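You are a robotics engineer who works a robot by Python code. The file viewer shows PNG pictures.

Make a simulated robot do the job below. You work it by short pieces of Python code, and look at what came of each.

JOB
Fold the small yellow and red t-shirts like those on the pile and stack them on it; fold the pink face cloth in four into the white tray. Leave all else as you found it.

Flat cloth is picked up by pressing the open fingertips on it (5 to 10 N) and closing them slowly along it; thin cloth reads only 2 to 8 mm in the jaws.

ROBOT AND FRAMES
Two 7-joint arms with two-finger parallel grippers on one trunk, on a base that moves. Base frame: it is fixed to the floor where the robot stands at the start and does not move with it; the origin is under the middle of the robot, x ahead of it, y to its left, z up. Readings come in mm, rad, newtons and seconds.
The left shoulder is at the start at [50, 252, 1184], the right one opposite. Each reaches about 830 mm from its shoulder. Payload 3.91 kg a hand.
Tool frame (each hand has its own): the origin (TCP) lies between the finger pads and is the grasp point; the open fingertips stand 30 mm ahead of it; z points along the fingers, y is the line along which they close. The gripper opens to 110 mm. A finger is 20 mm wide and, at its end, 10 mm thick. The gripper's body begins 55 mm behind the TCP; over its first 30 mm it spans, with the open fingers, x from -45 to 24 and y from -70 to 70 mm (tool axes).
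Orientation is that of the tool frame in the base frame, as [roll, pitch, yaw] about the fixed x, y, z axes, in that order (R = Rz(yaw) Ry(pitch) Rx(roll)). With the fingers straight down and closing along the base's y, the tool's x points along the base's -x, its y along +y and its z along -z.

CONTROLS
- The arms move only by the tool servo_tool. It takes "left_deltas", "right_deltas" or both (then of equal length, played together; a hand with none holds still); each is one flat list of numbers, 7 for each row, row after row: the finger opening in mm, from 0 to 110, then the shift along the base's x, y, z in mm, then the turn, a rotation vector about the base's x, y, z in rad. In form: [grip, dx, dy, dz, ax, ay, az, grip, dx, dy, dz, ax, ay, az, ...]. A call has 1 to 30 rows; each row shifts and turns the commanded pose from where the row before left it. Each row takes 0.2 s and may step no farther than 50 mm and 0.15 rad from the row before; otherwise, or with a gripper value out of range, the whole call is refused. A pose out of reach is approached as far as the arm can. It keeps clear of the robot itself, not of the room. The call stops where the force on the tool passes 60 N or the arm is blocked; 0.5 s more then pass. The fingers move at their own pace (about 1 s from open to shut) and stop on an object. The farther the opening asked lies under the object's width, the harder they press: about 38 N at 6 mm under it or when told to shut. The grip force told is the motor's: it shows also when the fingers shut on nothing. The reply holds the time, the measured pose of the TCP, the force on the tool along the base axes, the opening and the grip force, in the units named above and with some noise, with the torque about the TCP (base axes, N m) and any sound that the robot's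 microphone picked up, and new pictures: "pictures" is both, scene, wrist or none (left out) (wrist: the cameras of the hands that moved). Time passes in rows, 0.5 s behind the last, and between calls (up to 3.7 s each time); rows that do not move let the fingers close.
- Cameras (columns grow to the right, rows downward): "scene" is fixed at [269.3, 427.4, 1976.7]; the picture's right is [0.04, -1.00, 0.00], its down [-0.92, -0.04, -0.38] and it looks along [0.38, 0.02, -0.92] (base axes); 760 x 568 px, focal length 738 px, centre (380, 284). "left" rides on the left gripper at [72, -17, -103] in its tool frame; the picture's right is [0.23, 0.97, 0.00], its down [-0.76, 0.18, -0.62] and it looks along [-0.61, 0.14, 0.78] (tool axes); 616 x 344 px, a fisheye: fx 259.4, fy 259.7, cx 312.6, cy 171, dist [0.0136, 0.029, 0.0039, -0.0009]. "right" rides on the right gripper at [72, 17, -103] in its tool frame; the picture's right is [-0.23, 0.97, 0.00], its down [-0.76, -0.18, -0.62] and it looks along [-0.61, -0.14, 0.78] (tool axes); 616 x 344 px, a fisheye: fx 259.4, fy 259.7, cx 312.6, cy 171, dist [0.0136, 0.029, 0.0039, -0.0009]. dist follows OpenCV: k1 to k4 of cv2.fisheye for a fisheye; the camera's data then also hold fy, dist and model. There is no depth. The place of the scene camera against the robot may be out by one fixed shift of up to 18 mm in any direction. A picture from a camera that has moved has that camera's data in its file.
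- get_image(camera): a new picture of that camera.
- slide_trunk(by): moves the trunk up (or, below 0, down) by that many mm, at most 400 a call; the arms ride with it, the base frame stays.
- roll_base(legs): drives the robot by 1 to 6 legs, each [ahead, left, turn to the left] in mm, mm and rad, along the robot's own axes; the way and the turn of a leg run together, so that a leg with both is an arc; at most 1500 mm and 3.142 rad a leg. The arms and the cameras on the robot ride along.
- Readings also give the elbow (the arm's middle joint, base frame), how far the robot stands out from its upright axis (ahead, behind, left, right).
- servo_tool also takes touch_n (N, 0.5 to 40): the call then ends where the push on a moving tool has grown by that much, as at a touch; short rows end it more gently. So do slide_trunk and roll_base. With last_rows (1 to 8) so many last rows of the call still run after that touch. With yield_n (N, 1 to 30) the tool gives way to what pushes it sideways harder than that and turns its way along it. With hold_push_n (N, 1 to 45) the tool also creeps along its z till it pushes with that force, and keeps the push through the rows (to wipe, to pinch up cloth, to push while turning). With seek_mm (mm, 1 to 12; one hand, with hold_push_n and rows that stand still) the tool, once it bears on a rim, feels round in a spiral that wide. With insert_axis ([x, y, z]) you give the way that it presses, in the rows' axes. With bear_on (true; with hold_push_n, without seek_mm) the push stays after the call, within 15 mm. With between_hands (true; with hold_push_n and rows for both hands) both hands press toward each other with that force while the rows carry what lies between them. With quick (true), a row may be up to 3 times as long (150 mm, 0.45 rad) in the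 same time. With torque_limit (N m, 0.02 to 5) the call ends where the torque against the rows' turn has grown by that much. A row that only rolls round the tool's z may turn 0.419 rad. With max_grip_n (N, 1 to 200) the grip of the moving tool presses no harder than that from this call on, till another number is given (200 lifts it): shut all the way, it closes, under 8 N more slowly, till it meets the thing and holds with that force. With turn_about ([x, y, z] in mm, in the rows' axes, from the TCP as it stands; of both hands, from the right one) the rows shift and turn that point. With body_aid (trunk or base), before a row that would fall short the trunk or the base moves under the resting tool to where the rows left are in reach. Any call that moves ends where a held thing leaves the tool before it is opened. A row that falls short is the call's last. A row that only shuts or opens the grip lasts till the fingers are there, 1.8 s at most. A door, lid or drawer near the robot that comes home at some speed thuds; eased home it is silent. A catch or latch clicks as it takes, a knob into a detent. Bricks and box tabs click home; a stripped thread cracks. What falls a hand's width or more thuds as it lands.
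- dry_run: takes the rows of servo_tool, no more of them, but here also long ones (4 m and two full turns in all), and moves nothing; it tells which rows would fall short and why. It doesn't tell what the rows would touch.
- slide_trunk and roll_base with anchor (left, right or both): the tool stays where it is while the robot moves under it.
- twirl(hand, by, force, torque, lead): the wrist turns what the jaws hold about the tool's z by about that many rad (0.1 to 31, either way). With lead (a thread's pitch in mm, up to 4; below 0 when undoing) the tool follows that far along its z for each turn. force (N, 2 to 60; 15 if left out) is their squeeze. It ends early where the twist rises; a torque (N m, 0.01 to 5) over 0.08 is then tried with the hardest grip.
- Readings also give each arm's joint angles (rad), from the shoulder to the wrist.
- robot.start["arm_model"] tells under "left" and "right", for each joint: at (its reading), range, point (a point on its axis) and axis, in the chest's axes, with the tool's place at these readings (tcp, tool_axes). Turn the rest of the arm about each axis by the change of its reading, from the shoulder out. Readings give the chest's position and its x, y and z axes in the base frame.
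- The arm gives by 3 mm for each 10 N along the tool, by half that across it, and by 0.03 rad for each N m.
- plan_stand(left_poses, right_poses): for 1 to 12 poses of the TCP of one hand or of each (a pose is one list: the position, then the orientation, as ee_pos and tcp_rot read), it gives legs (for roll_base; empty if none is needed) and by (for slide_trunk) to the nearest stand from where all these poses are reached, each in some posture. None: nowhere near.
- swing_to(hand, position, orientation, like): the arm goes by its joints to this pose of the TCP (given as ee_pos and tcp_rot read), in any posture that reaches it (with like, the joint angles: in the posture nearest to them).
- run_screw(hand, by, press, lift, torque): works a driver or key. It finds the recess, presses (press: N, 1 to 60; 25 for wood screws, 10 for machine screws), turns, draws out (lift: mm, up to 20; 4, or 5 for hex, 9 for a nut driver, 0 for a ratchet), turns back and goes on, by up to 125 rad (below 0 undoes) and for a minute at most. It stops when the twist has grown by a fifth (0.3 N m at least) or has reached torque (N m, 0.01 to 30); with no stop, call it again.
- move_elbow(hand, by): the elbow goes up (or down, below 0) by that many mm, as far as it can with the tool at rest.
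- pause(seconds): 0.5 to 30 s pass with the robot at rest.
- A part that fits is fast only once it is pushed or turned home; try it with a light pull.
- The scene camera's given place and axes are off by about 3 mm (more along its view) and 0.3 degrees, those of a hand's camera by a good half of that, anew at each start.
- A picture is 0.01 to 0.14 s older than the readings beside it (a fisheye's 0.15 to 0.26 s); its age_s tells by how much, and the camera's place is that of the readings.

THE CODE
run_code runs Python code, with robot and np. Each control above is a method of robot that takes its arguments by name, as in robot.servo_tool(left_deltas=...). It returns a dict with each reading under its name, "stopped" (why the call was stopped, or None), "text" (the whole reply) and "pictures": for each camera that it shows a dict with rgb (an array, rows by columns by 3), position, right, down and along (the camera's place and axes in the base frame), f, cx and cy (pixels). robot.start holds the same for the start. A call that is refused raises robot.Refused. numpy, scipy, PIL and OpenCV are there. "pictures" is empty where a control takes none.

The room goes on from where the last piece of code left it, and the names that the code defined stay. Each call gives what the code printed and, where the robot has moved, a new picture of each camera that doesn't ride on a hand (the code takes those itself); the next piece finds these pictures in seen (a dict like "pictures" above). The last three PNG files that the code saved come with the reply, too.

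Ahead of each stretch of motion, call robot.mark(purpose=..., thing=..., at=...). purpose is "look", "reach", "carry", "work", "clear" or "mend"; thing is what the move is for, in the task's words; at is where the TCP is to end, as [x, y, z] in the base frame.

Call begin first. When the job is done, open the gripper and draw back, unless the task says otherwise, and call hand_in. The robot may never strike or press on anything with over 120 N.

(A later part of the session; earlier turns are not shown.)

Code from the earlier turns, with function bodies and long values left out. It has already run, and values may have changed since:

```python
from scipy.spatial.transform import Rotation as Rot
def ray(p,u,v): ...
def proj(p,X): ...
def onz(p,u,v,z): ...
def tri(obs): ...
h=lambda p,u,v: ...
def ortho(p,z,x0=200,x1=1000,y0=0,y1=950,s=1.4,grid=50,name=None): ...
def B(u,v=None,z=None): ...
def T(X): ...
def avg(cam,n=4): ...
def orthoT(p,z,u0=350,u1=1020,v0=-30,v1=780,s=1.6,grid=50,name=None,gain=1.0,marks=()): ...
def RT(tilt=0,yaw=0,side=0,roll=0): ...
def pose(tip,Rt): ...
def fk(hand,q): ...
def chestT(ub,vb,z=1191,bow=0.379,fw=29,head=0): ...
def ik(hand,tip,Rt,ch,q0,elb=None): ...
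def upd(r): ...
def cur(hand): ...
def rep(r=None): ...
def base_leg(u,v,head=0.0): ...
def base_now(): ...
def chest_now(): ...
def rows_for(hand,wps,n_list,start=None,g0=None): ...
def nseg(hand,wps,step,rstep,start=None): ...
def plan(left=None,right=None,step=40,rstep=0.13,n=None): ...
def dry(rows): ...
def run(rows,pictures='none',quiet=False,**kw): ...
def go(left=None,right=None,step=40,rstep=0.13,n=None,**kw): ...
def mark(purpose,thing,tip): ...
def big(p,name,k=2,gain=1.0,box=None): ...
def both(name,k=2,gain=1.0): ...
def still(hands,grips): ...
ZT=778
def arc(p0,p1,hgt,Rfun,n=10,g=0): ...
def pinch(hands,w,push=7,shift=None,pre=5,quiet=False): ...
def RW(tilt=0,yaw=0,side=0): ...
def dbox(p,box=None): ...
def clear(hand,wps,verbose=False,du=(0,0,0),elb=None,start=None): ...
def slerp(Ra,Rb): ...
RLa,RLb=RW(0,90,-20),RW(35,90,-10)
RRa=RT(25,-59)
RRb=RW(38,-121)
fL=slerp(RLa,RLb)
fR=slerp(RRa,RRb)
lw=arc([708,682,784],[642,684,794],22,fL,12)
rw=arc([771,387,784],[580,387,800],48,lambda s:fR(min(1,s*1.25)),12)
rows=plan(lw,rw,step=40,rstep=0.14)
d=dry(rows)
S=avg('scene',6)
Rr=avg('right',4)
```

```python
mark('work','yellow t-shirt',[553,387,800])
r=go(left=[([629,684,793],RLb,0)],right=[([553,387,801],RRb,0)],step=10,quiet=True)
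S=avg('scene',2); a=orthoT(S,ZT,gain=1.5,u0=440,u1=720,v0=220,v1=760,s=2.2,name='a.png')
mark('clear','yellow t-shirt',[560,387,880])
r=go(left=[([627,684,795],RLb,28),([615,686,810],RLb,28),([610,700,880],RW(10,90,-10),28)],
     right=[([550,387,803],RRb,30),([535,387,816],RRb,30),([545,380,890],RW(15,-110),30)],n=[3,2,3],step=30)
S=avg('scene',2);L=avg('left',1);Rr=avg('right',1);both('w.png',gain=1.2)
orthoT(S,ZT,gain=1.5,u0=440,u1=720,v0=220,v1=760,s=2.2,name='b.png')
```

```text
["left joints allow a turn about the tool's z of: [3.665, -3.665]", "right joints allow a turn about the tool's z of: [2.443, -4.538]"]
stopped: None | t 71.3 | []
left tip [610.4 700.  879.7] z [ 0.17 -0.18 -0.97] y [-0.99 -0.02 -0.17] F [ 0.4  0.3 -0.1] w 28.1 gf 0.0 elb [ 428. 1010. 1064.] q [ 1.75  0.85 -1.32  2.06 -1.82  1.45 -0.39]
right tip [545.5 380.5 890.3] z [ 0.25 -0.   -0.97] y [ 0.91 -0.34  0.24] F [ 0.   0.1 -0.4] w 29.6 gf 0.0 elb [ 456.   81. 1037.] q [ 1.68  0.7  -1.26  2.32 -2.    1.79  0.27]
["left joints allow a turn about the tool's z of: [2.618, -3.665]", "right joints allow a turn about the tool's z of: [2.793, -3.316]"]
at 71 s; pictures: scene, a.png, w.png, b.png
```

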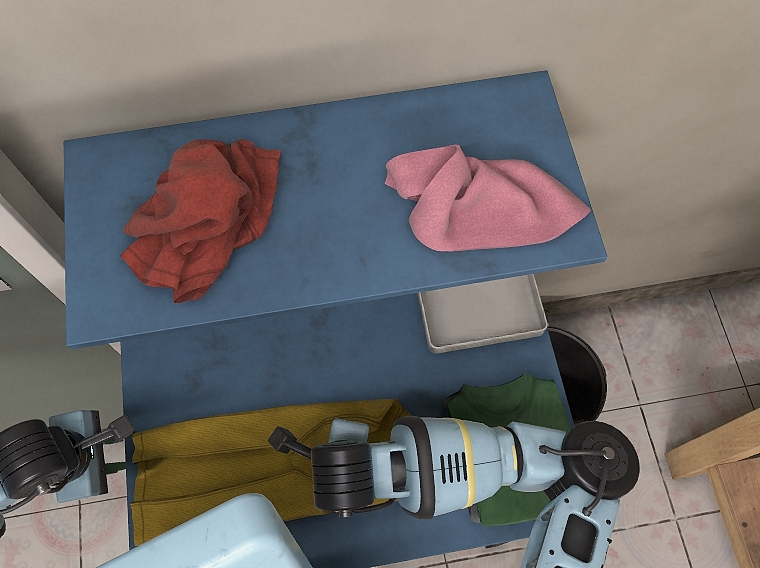

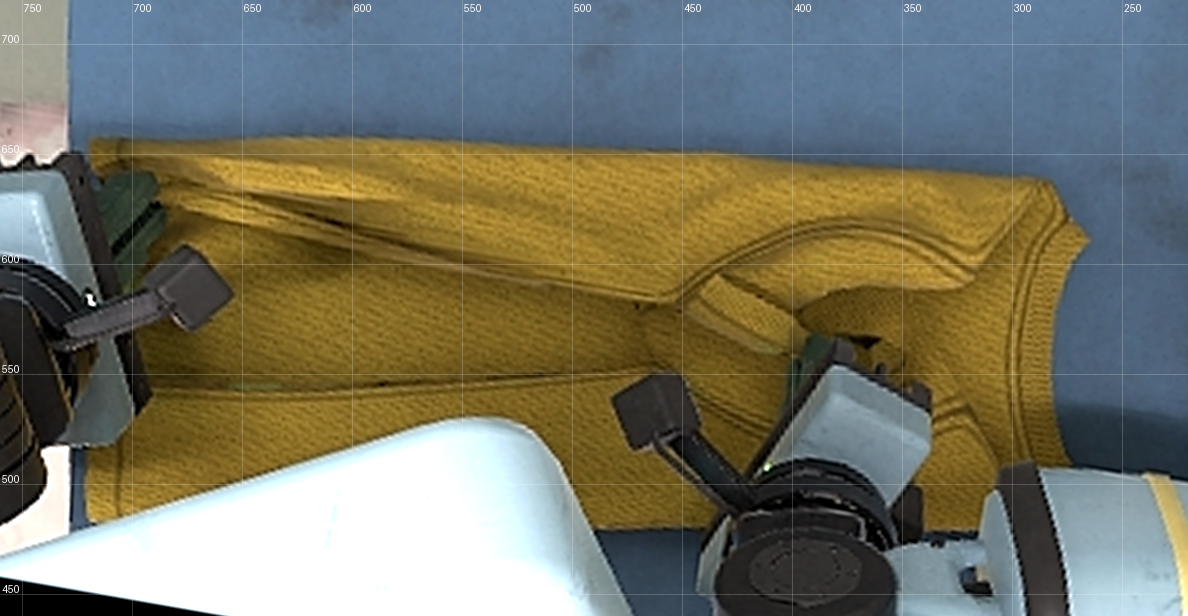

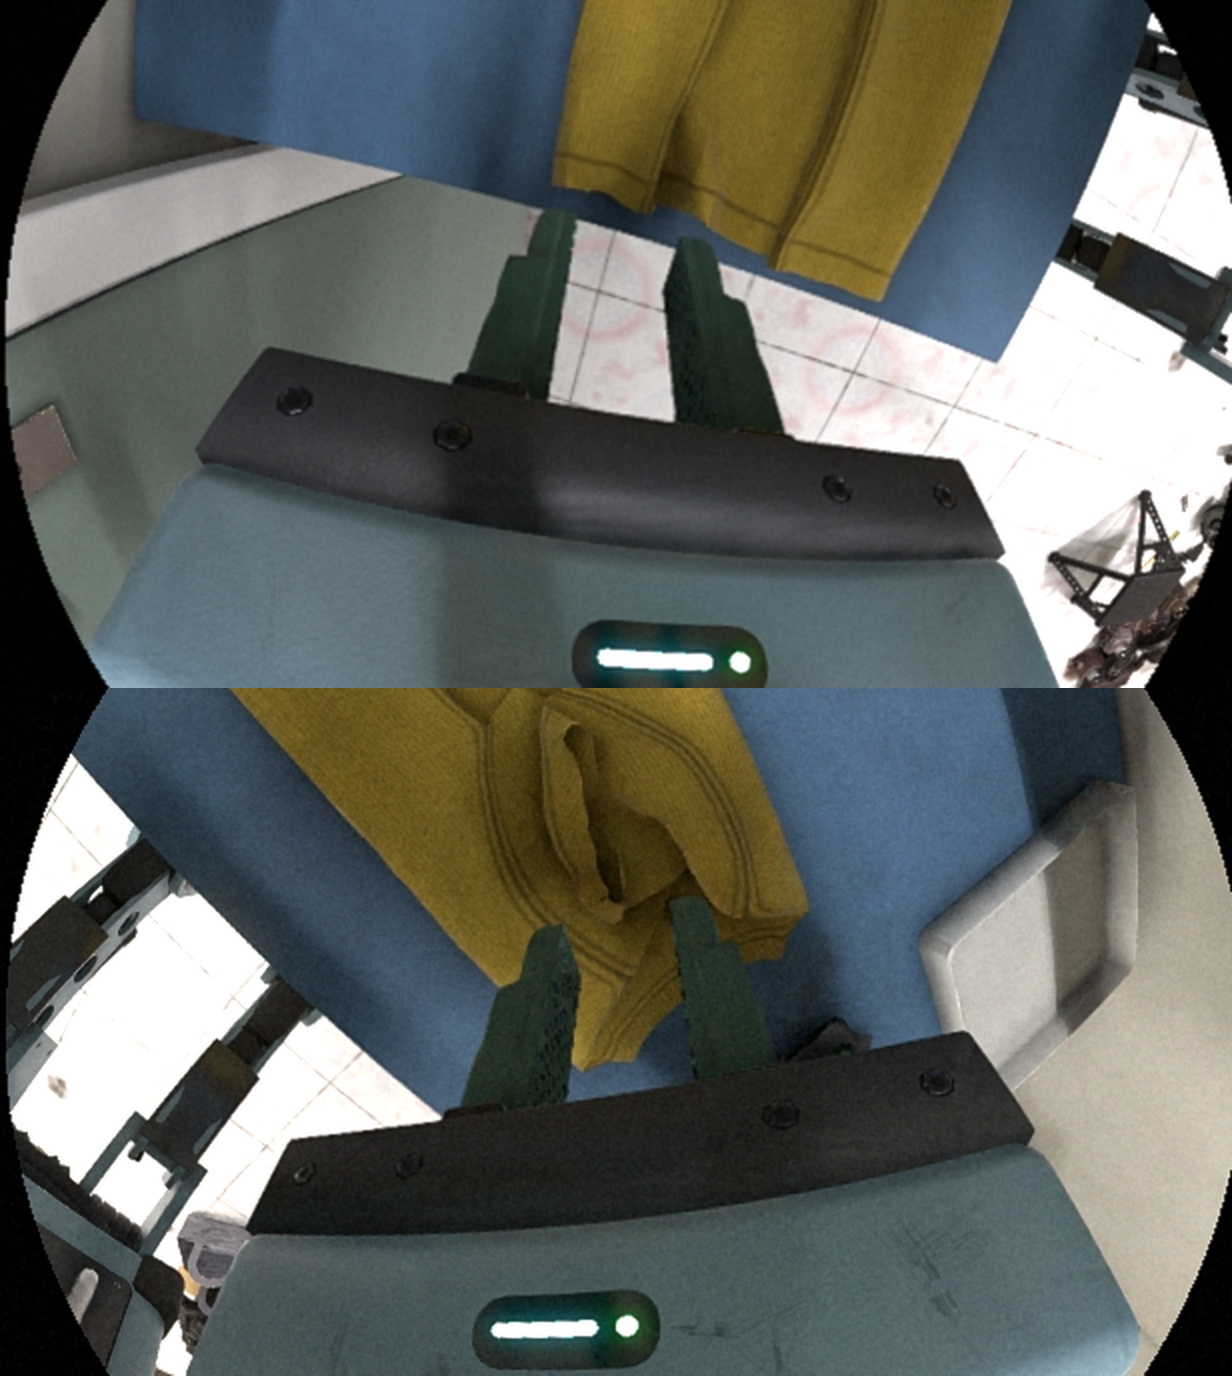

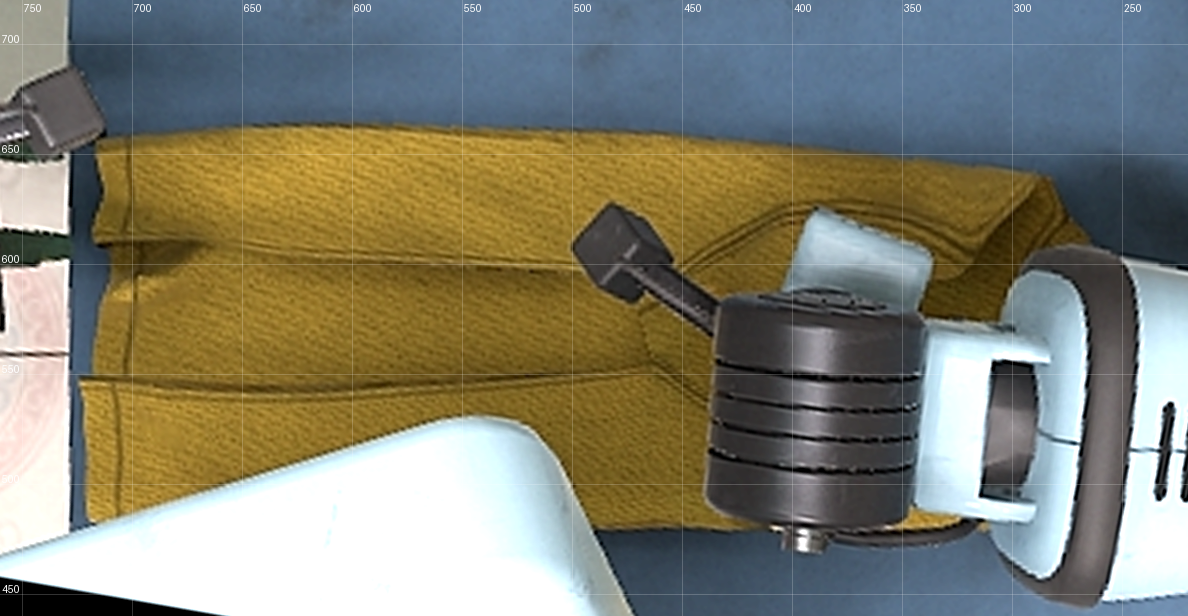

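```python
Rr=avg('right',4);L=avg('left',4)
orthoT(Rr,ZT+18,name='b.png',gain=1.6,u0=460,u1=700,v0=240,v1=500,s=4,grid=20)
orthoT(L,ZT+8,name='a.png',gain=1.4,u0=460,u1=700,v0=580,v1=760,s=4,grid=20)
```

```text
at 71 s; pictures: b.png, a.png
```

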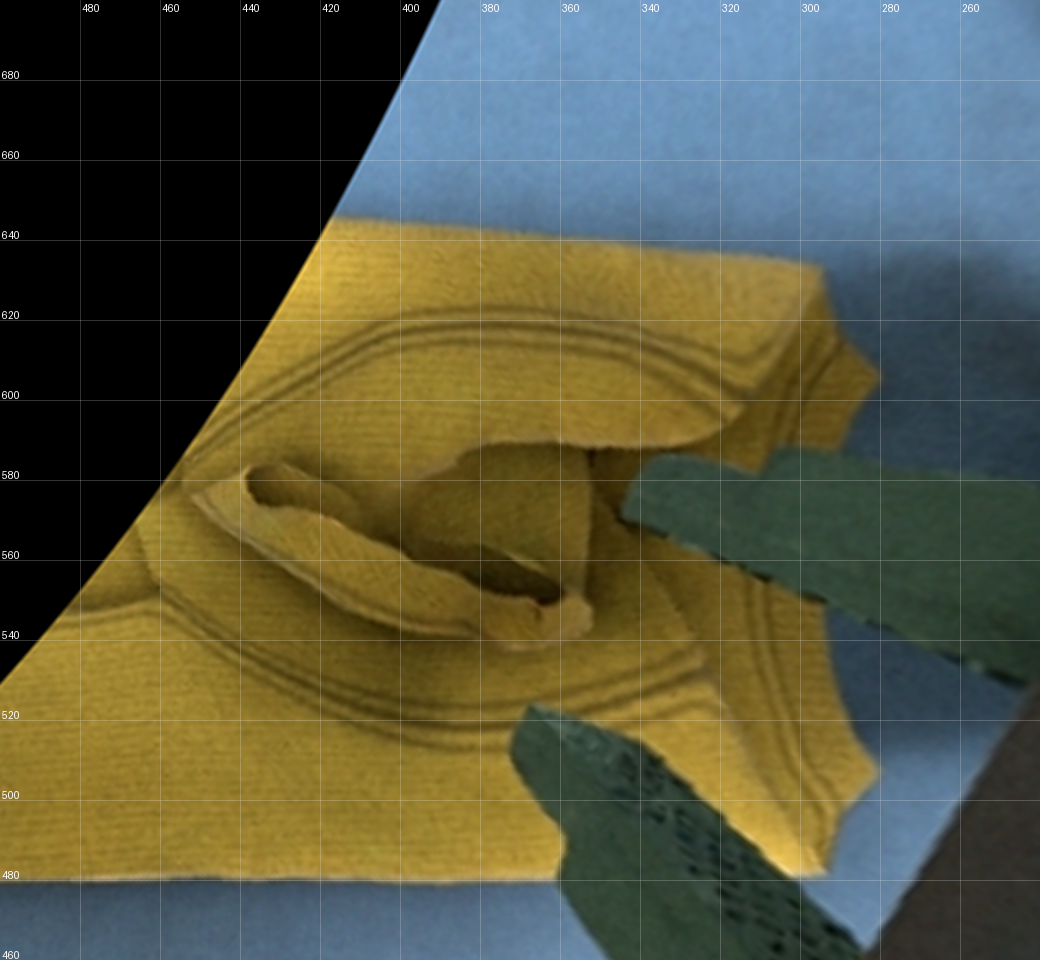

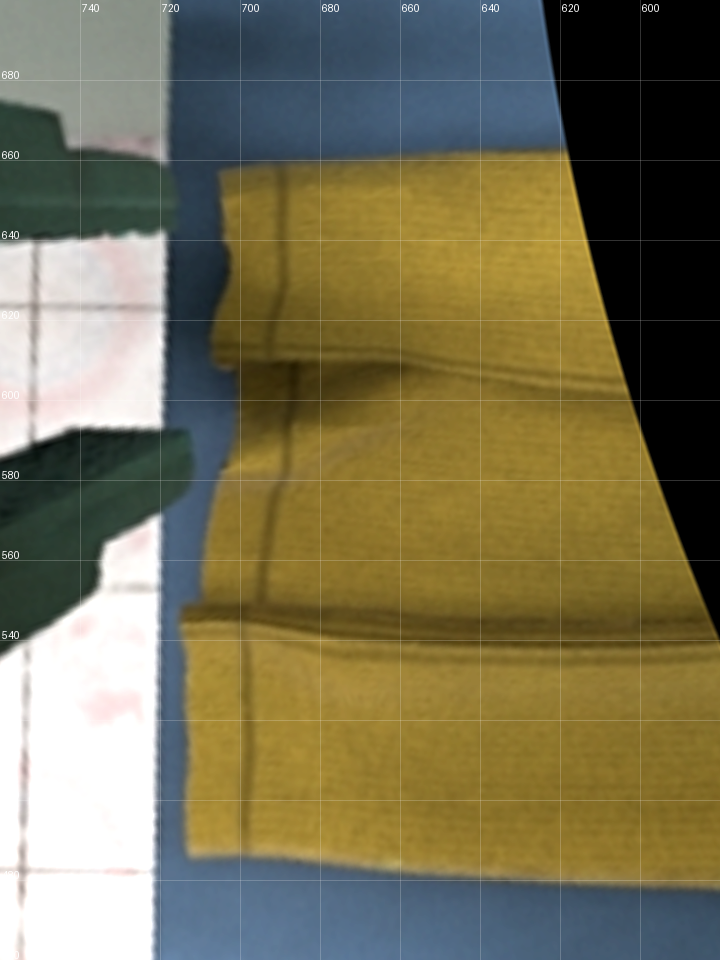

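```python
mark('work','yellow t-shirt',[505,385,794])
Rb_=RW(0,-90)
r=go(right=[([590,384,825],Rb_,12),([588,384,796],Rb_,12),([505,382,793],Rb_,12),([505,400,860],RW(0,-70),30)],step=25,n=[1,2,7,2])
S=avg('scene',2);Rr=avg('right',2);big(Rr,'w.png',gain=1.4)
orthoT(Rr,ZT+12,name='b.png',gain=1.5,u0=440,u1=700,v0=240,v1=500,s=4,grid=20)
```

```text
stopped: None | t 75.0 | []
left tip [610.6 700.  879.6] z [ 0.17 -0.18 -0.97] y [-0.99 -0.03 -0.17] F [0.4 0.2 0. ] w 28.1 gf 0.1 elb [ 428. 1010. 1064.] q [ 1.75  0.85 -1.32  2.06 -1.82  1.45 -0.39]
right tip [504.6 399.8 859.7] z [ 0.01  0.   -1.  ] y [0.94 0.35 0.01] F [-0.2  0.2 -0.4] w 29.6 gf 0.0 elb [ 465.   96. 1033.] q [ 1.68  0.65 -1.35  2.24 -1.81  1.74 -0.38]
["right joints allow a turn about the tool's z of: [3.491, -2.618]"]
at 75 s; pictures: scene, w.png, b.png
```

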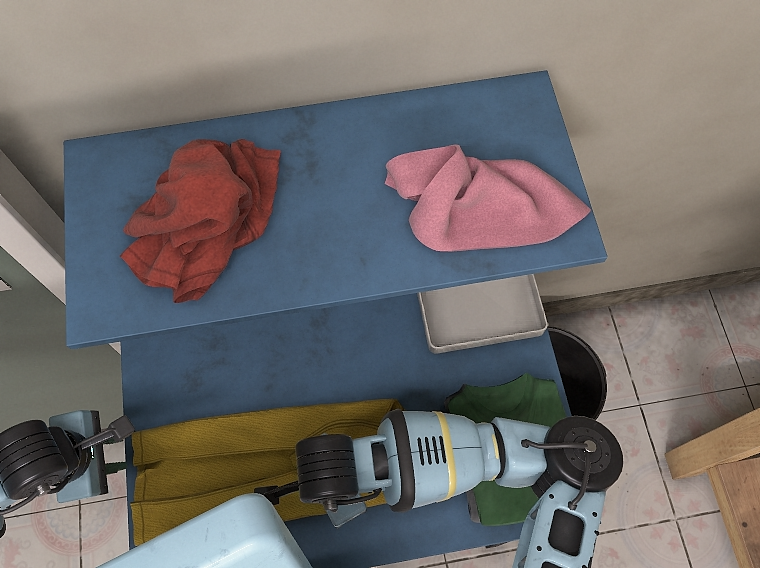

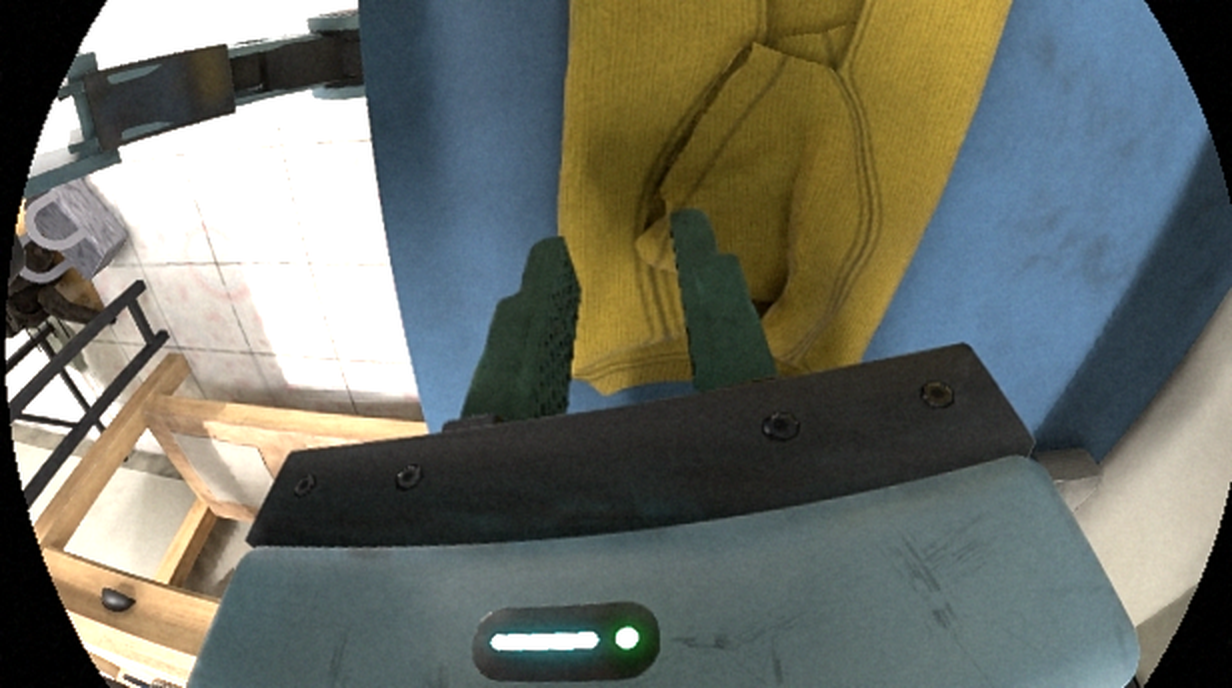

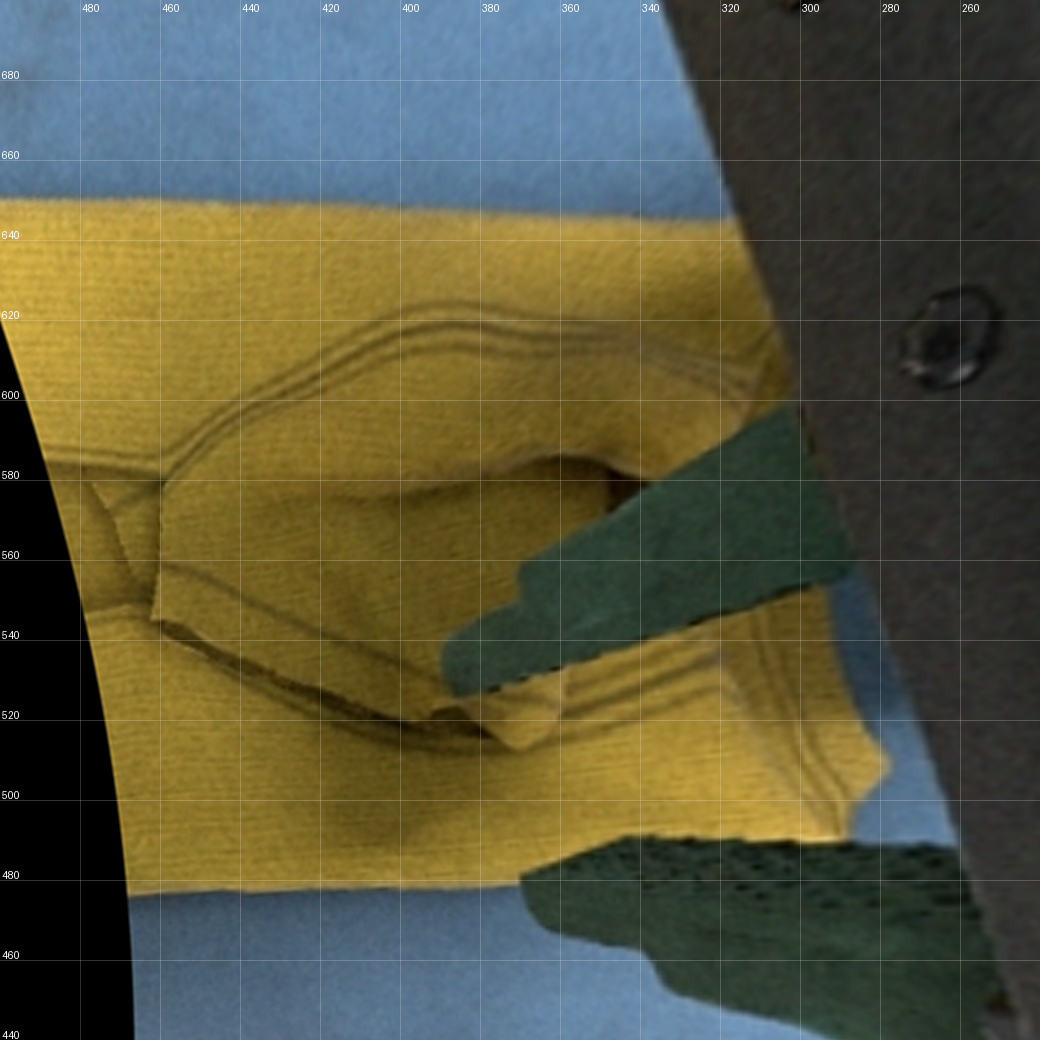

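```python
mark('work','yellow t-shirt',[505,352,792])
r=go(right=[([632,348,830],Rb_,12),([632,348,796],Rb_,12),([505,354,791],Rb_,12),([530,410,870],RW(0,-70),30)],step=28,n=[1,2,9,2])
S=avg('scene',2);Rr=avg('right',2);big(Rr,'w.png',gain=1.4)
orthoT(Rr,ZT+12,name='b.png',gain=1.5,u0=440,u1=700,v0=240,v1=500,s=4,grid=20)
```

```text
stopped: None | t 79.7 | []
left tip [610.5 699.9 879.5] z [ 0.17 -0.18 -0.97] y [-0.99 -0.03 -0.17] F [ 0.3  0.3 -0.3] w 28.1 gf 0.1 elb [ 428. 1010. 1064.] q [ 1.75  0.85 -1.32  2.06 -1.82  1.45 -0.39]
right tip [530.5 410.1 870.3] z [-0.01 -0.   -1.  ] y [ 0.94  0.34 -0.01] F [-0.3  0.1  0.1] w 29.6 gf 0.0 elb [ 476.  111. 1038.] q [ 1.71  0.6  -1.32  2.13 -1.78  1.76 -0.44]
["right joints allow a turn about the tool's z of: [3.491, -2.618]"]
at 80 s; pictures: scene, w.png, b.png
```

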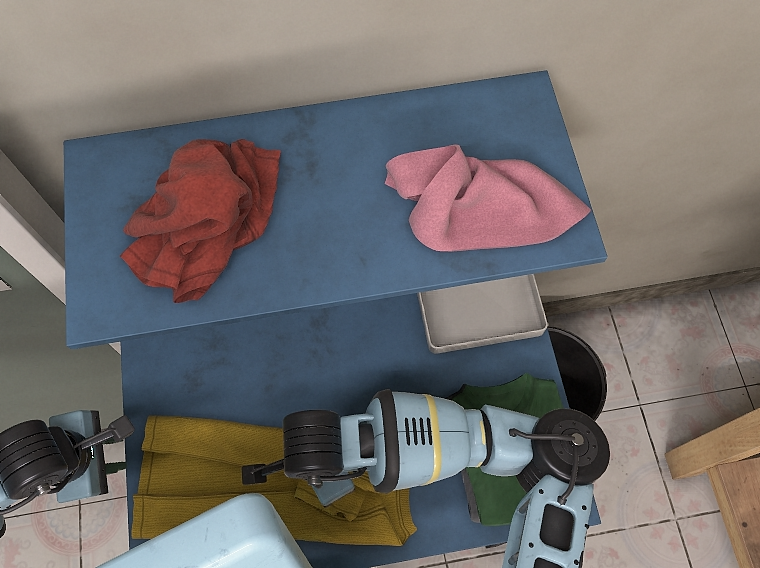

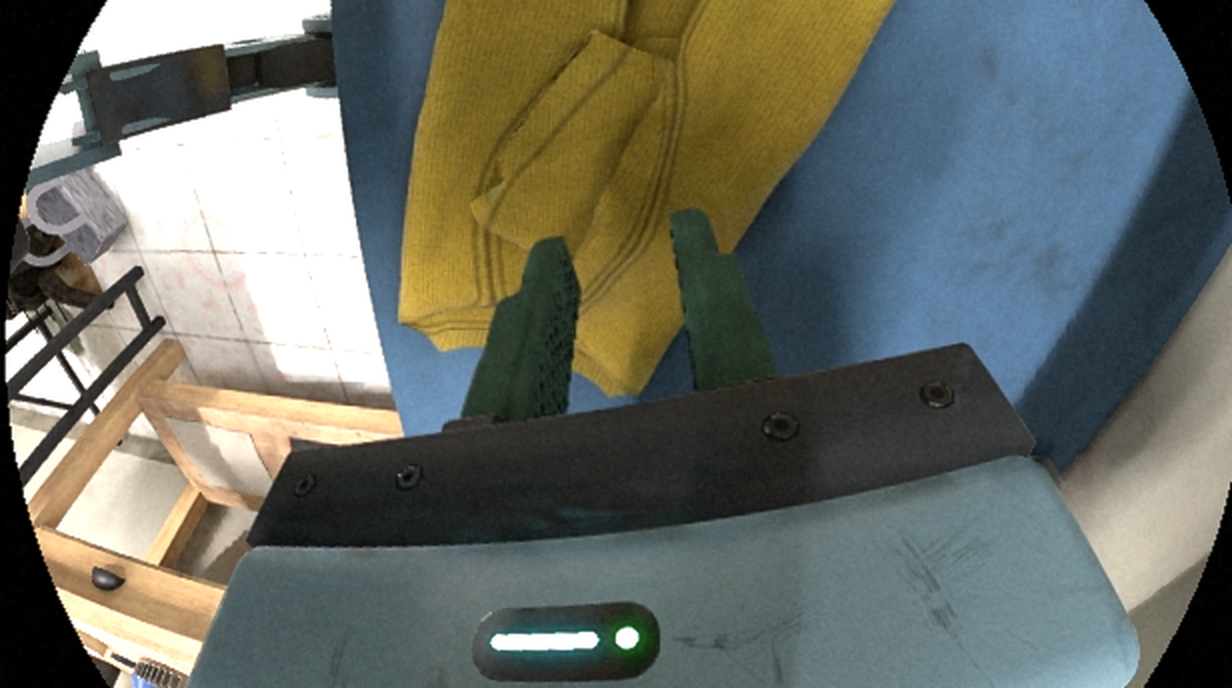

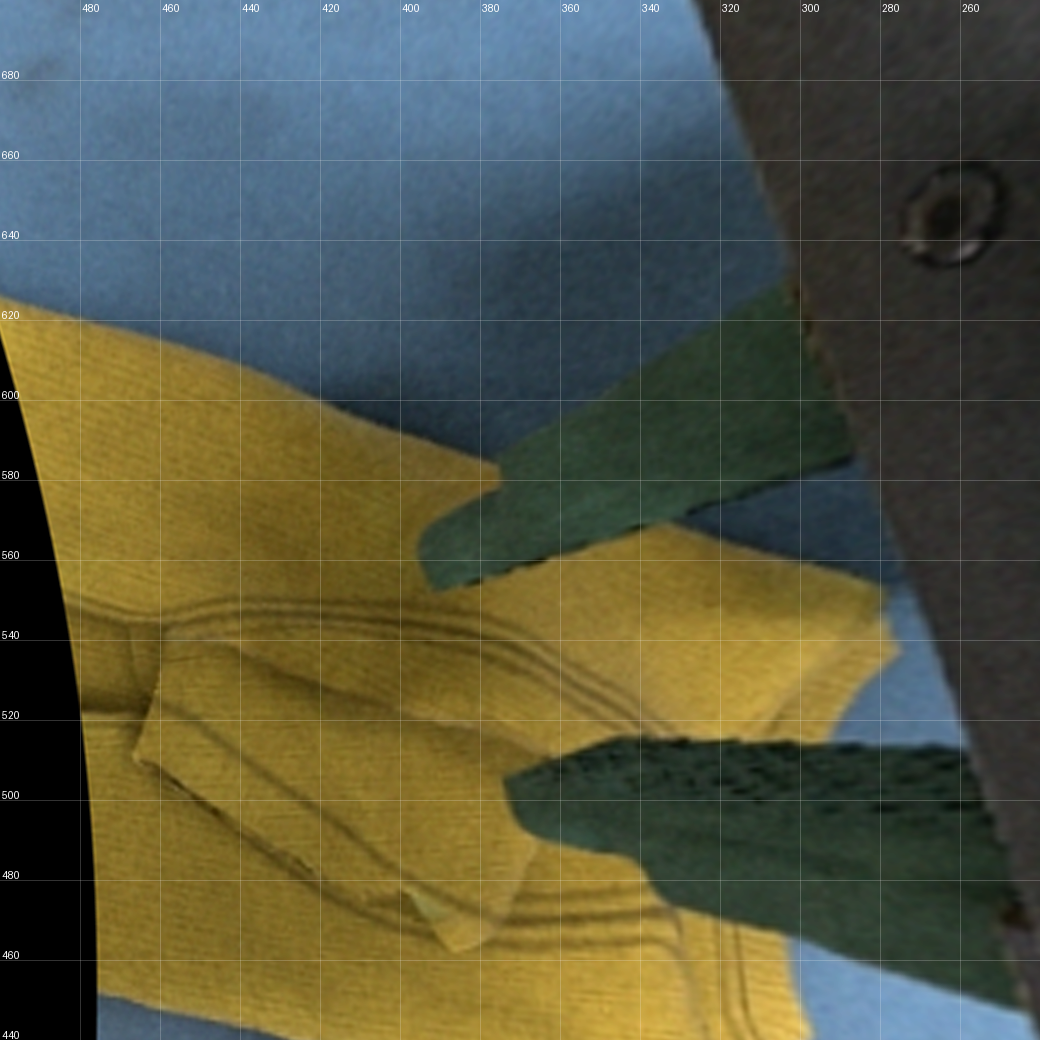

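```python
mark('mend','yellow t-shirt',[500,200,900])
r=go(right=[([500,200,900],RW(0,-50),30)],step=40)
S=avg('scene',4);Rr=avg('right',2);big(Rr,'w.png',gain=1.4)
orthoT(S,ZT+6,gain=1.7,u0=380,u1=720,v0=220,v1=760,s=2.6,name='b.png',grid=20)
```

```text
stopped: None | t 81.3 | []
left tip [610.4 700.  879.4] z [ 0.17 -0.18 -0.97] y [-0.99 -0.03 -0.17] F [ 0.1  0.2 -0.4] w 28.1 gf 0.0 elb [ 428. 1010. 1064.] q [ 1.75  0.85 -1.32  2.06 -1.83  1.45 -0.39]
right tip [499.4 199.6 899.4] z [ 0.  0. -1.] y [0.77 0.64 0.01] F [-0.2 -0.2  0.3] w 29.6 gf 0.2 elb [ 305.  -42. 1099.] q [ 1.68  1.32 -1.19  2.33 -1.63  1.64 -1.27]
["right joints allow a turn about the tool's z of: [4.189, -1.745]"]
at 81 s; pictures: scene, w.png, b.png
```

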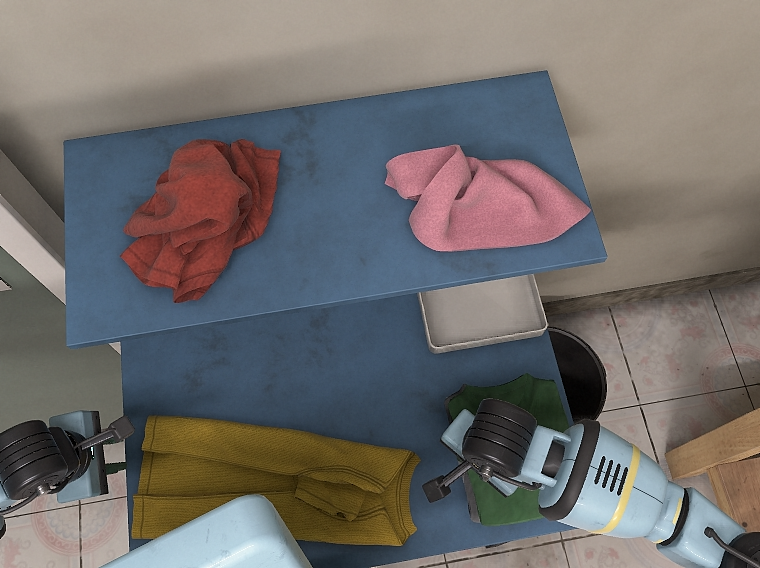

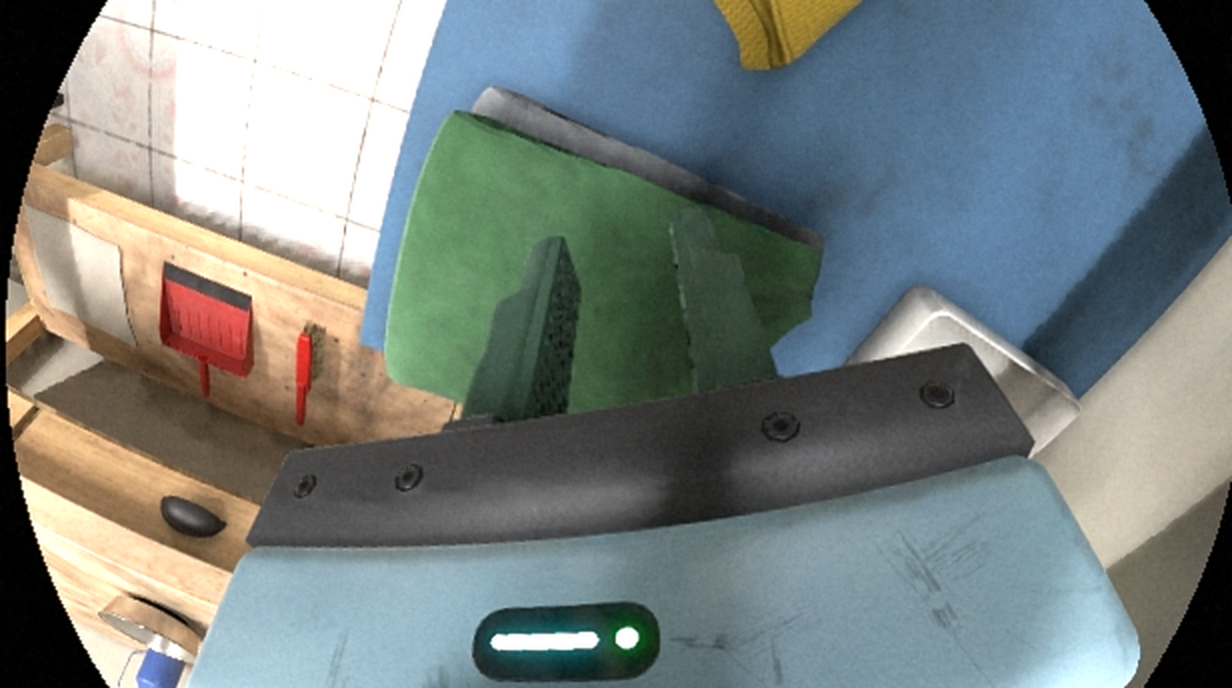

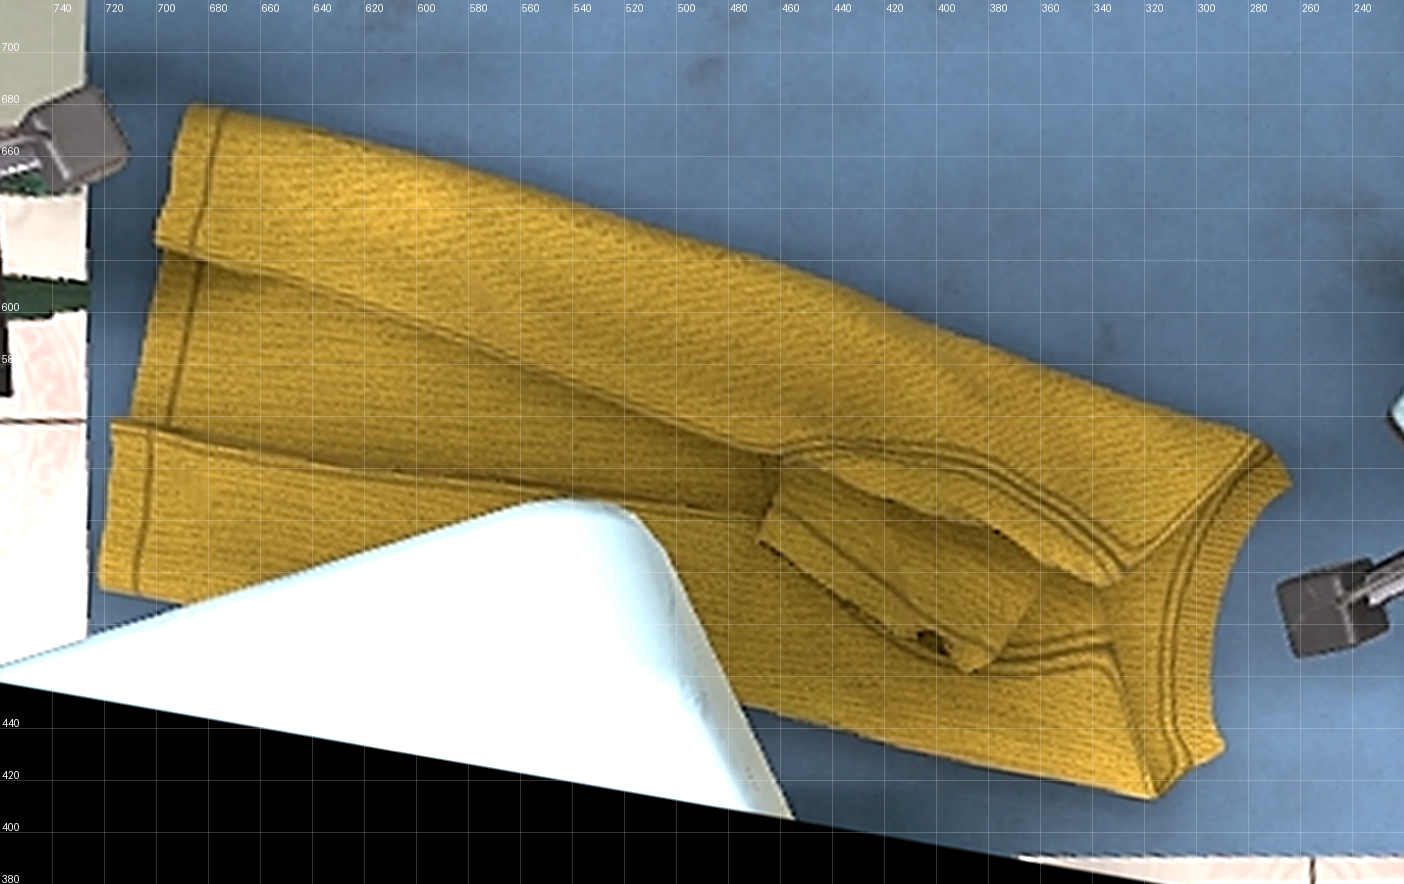

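```python
Rs=RW(0,-104); nn=np.array([.971,-.238,0]); aa=np.array([.238,.971,0])
mark('mend','yellow t-shirt',[492,334,784])
r=go(right=[([492,330,830],Rs,58),([492,334,790],Rs,58)],quiet=True)
r=run(still(['right'],[58]*6),hold_push_n=2.5)
rows={'right':[[float(g)]+list(B(nn*1.0))+[0,0,0] for g in np.linspace(64,110,8)]+[[110,0,0,0,0,0,0]]}
r=run(rows,hold_push_n=2.5)
Rr=avg('right',2);big(Rr,'w.png',gain=1.4)
```

```text
["right joints allow a turn about the tool's z of: [3.142, -3.142]"]
stopped: None | t 85.4 | []
left tip [610.6 700.  879.5] z [ 0.17 -0.18 -0.97] y [-0.99 -0.03 -0.17] F [ 0.4  0.4 -0.3] w 28.1 gf 0.0 elb [ 428. 1010. 1064.] q [ 1.75  0.85 -1.32  2.06 -1.82  1.45 -0.39]
right tip [492.4 333.8 784.2] z [-0. -0. -1.] y [ 0.97 -0.24 -0.  ] F [-0.3  0.3  0.1] w 57.7 gf 0.1 elb [ 402.   40. 1004.] q [ 1.48  0.87 -1.37  2.27 -2.    1.61  0.03]
["right joints allow a turn about the tool's z of: [3.142, -3.142]"]
stopped: None | t 93.6 | []
left tip [610.5 700.  879.5] z [ 0.17 -0.18 -0.97] y [-0.99 -0.03 -0.17] F [ 0.2  0.5 -0.3] w 28.1 gf 0.0 elb [ 428. 1010. 1064.] q [ 1.75  0.85 -1.32  2.06 -1.82  1.45 -0.39]
right tip [499.5 332.3 781.7] z [-0.01 -0.   -1.  ] y [ 0.97 -0.24 -0.01] F [-0.6  0.3  2.6] w 109.5 gf 0.1 elb [ 402.   40. 1004.] q [ 1.48  0.87 -1.37  2.24 -2.    1.61  0.01]
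["right joints allow a turn about the tool's z of: [3.142, -3.142]"]
at 94 s; pictures: scene, w.png
```

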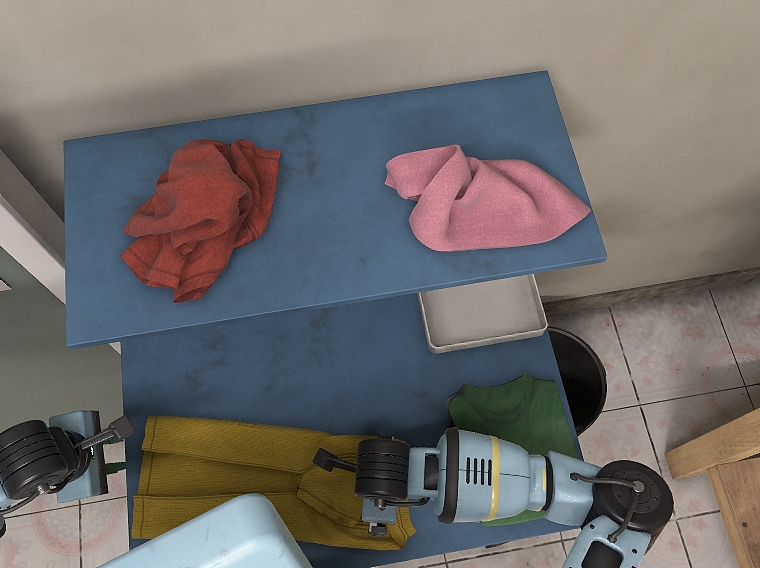

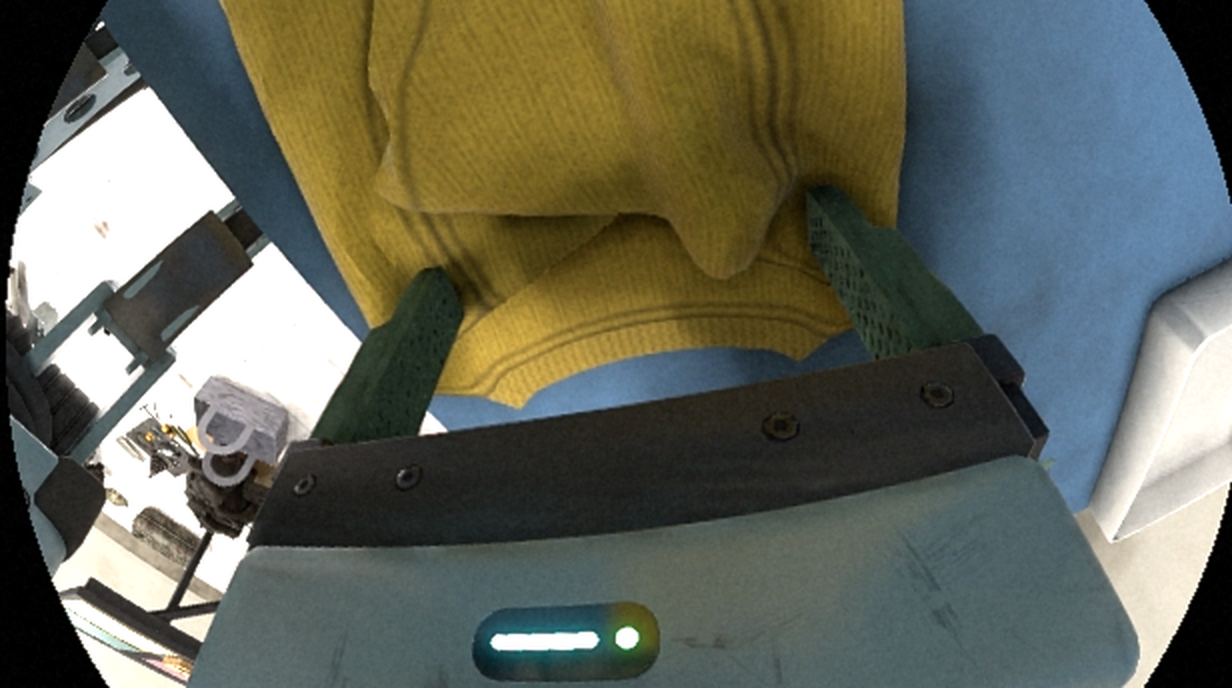

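```python
def RA(axis_yaw,tilt=0,side=0,flip=False):
    # closing along the strip's axis; tilt about the closing axis, side: fingers lean toward +axis
    return Rot.from_euler('z',axis_yaw,degrees=True).as_matrix()@Rot.from_euler('x',side,degrees=True).as_matrix()@RT(tilt,0,0,180 if flip else 0)
ay=-13.8
gl=np.array([498,713,0])+nn*16-aa*20; gr=np.array([684,680,0])-nn*16-aa*20
print(gl,gr)
trav=(824-34)-(408+34)   # exit point at pick minus exit point at the end
print(trav)
for side in [15,25]:
    fL=lambda s:RA(ay,22,side*s); fR=lambda s:RA(ay,10,side*s)
    lw=[(gl+[0,0,783],fL(0),30)]+arc(gl-aa*13+[0,0,785],gl-aa*(13+trav)+[0,0,803],70,fL,6)
    rw=[(gr+[0,0,783],fR(0),30)]+arc(gr-aa*13+[0,0,785],gr-aa*(13+trav)+[0,0,803],70,fR,6)
    clear('left',lw,side==25);clear('right',rw,side==25)
    d=dry(plan([(None,None,None),(gl+[0,0,830],fL(0),30)]+lw,[([500,332,830],None,None),(gr+[0,0,830],fR(0),30)]+rw,step=50,rstep=.15))
```

```text
[508.78 689.77   0.  ] [663.7  664.39   0.  ]
348
left shelf clearance 105.0 ik err 23.4 body over table 72.0
right shelf clearance 43.0 ik err 0.0 body over table 82.0
dry(26 rows): left hand would fall short: row 25, 26 (row 25: the arm would meet the robot's body; short by 34.0 mm and 0.017 rad; no clear posture reaches the last pose from here; it does with the base -71.0 mm ahead and -71.0 to the left; it does with the tool turned by [-0.489, 0.07, -0.192] rad about the base axes; with body_aid the robot looks for a place from which the rows are in reach)
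[577. 697. 848.] clr 105 err 0.0 [ 1.75  0.86 -1.45  2.2  -1.98  1.44 -0.83] elb [ 426. 1011. 1061.] wr [ 530.  720. 1061.]
[543. 693. 816.] clr 168 err 0.0 [ 1.76  0.86 -1.62  2.33 -2.19  1.41 -1.25] elb [ 424. 1011. 1057.] wr [ 480.  709. 1026.]
[509. 690. 783.] clr 234 err 0.0 [ 1.76  0.86 -1.84  2.43 -2.46  1.35 -1.67] elb [ 422. 1011. 1052.] wr [429. 709. 987.]
[500. 655. 821.] clr 222 err 0.0 [ 1.83  0.67 -1.78  2.46 -2.34  1.57 -1.56] elb [ 466.  962. 1060.] wr [ 417.  660. 1025.]
[495. 634. 831.] clr 212 err 0.0 [ 1.84  0.57 -1.76  2.45 -2.29  1.65 -1.5 ] elb [ 484.  933. 1060.] wr [ 410.  635. 1034.]
[490. 614. 840.] clr 199 err 0.0 [ 1.85  0.47 -1.74  2.43 -2.25  1.72 -1.45] elb [ 498.  903. 1061.] wr [ 404.  609. 1043.]
[485. 593. 850.] clr 183 err 0.0 [ 1.86  0.37 -1.71  2.4  -2.19  1.78 -1.41] elb [ 510.  871. 1063.] wr [ 398.  584. 1052.]
[478. 565. 855.] clr 163 err 0.0 [ 1.86  0.25 -1.7   2.34 -2.16  1.83 -1.36] elb [ 519.  831. 1061.] wr [ 390.  551. 1056.]
[471. 537. 859.] clr 144 err 0.0 [ 1.86  0.13 -1.68  2.27 -2.12  1.88 -1.33] elb [ 523.  793. 1061.] wr [ 382.  518. 1059.]
[464. 508. 864.] clr 130 err 0.0 [ 1.86  0.02 -1.67  2.19 -2.09  1.92 -1.31] elb [ 523.  755. 1062.] wr [ 374.  485. 1063.]
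[457. 480. 862.] clr 129 err 0.0 [ 1.85 -0.08 -1.68  2.09 -2.08  1.94 -1.31] elb [ 518.  721. 1060.] wr [ 366.  452. 1060.]
[451. 452. 861.] clr 136 err 0.0 [ 1.85 -0.19 -1.68  1.99 -2.07  1.96 -1.31] elb [ 511.  688. 1059.] wr [ 358.  420. 1058.]
[444. 424. 859.] clr 147 err 0.0 [ 1.84 -0.29 -1.69  1.88 -2.06  1.97 -1.32] elb [ 500.  656. 1059.] wr [ 350.  386. 1055.]
[439. 403. 852.] clr 157 err 0.0 [ 1.83 -0.36 -1.71  1.78 -2.07  1.96 -1.34] elb [ 489.  633. 1057.] wr [ 344.  362. 1046.]
[434. 383. 844.] clr 171 err 11.1 [ 1.75 -0.38 -1.69  1.73 -2.15  1.99 -1.4 ] elb [ 480.  627. 1035.] wr [ 344.  350. 1038.]
[428. 362. 837.] clr 185 err 28.3 [ 1.66 -0.38 -1.67  1.7  -2.25  1.99 -1.47] elb [ 471.  627. 1013.] wr [ 345.  346. 1030.]
[423. 339. 803.] clr 228 err 49.7 [ 1.48 -0.38 -1.68  1.63 -2.47  1.99 -1.61] elb [445. 627. 964.] wr [342. 337. 991.]
left shelf clearance 105.0 ik err 49.7 body over table 56.0
[554. 442. 782.] clr 123 err 0.0 [ 1.62  0.47 -1.47  1.95 -2.02  1.65 -0.4 ] elb [ 481.  150. 1000.] wr [ 545.  452. 1002.]
[608. 551. 783.] clr 90 err 0.0 [ 1.72  0.12 -1.55  1.54 -2.02  1.59 -0.93] elb [ 514.  265. 1019.] wr [ 585.  565. 1001.]
[664. 664. 783.] clr 60 err 0.0 [ 1.77 -0.29 -1.59  0.92 -2.    1.44 -1.65] elb [ 496.  397. 1042.] wr [ 627.  673. 1000.]
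[655. 629. 821.] clr 45 err 0.0 [ 1.81 -0.08 -1.54  1.27 -1.99  1.48 -1.54] elb [ 518.  330. 1051.] wr [ 614.  623. 1037.]
[650. 609. 831.] clr 46 err 0.0 [ 1.82  0.01 -1.52  1.4  -1.99  1.49 -1.5 ] elb [ 522.  301. 1052.] wr [ 608.  597. 1046.]
[645. 588. 840.] clr 48 err 0.0 [ 1.82  0.09 -1.51  1.51 -1.99  1.49 -1.47] elb [ 524.  273. 1054.] wr [ 602.  572. 1055.]
[640. 567. 850.] clr 52 err 0.0 [ 1.83  0.18 -1.49  1.62 -1.98  1.49 -1.46] elb [ 523.  246. 1056.] wr [ 595.  546. 1064.]
[633. 539. 855.] clr 59 err 0.0 [ 1.82  0.28 -1.48  1.73 -1.98  1.49 -1.44] elb [ 518.  212. 1055.] wr [ 587.  513. 1068.]
[626. 512. 859.] clr 66 err 0.0 [ 1.81  0.38 -1.46  1.83 -1.98  1.47 -1.44] elb [ 510.  180. 1055.] wr [ 579.  480. 1072.]
[619. 483. 864.] clr 74 err 0.0 [ 1.8   0.48 -1.45  1.93 -1.97  1.46 -1.45] elb [ 499.  147. 1056.] wr [ 571.  446. 1076.]
[612. 455. 862.] clr 82 err 0.0 [ 1.78  0.58 -1.44  2.01 -1.97  1.43 -1.47] elb [ 483.  116. 1054.] wr [ 563.  414. 1073.]
[606. 427. 861.] clr 88 err 0.0 [ 1.76  0.69 -1.43  2.08 -1.97  1.39 -1.5 ] elb [ 465.   86. 1054.] wr [ 555.  381. 1070.]
[598. 398. 859.] clr 95 err 0.0 [ 1.74  0.8  -1.41  2.14 -1.96  1.34 -1.54] elb [ 442.   57. 1055.] wr [ 547.  347. 1067.]
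[593. 378. 852.] clr 104 err 0.0 [ 1.71  0.88 -1.41  2.17 -1.97  1.28 -1.58] elb [ 422.   37. 1054.] wr [ 540.  322. 1058.]
[588. 358. 844.] clr 113 err 0.0 [ 1.68  0.96 -1.41  2.19 -1.97  1.22 -1.63] elb [ 401.   18. 1055.] wr [ 534.  297. 1049.]
[583. 336. 837.] clr 122 err 0.0 [ 1.65  1.04 -1.41  2.21 -1.96  1.15 -1.68] elb [ 379.    1. 1057.] wr [ 528.  271. 1039.]
[578. 314. 803.] clr 147 err 0.0 [ 1.56  1.14 -1.44  2.19 -1.99  0.96 -1.77] elb [ 347.  -16. 1053.] wr [519. 234. 999.]
right shelf clearance 45.0 ik err 0.0 body over table 66.0
dry(26 rows): left hand would fall short: row 24, 25, 26 (row 24: the arm would meet the robot's body; short by 35.0 mm and 0.035 rad; no clear posture reaches the last pose from here; it does with the base -141.0 mm ahead and -141.0 to the left; it does with the tool turned by [-0.489, 0.087, -0.175] rad about the base axes; with body_aid the robot looks for a place from which the rows are in reach)
at 94 s; pictures: scene
```

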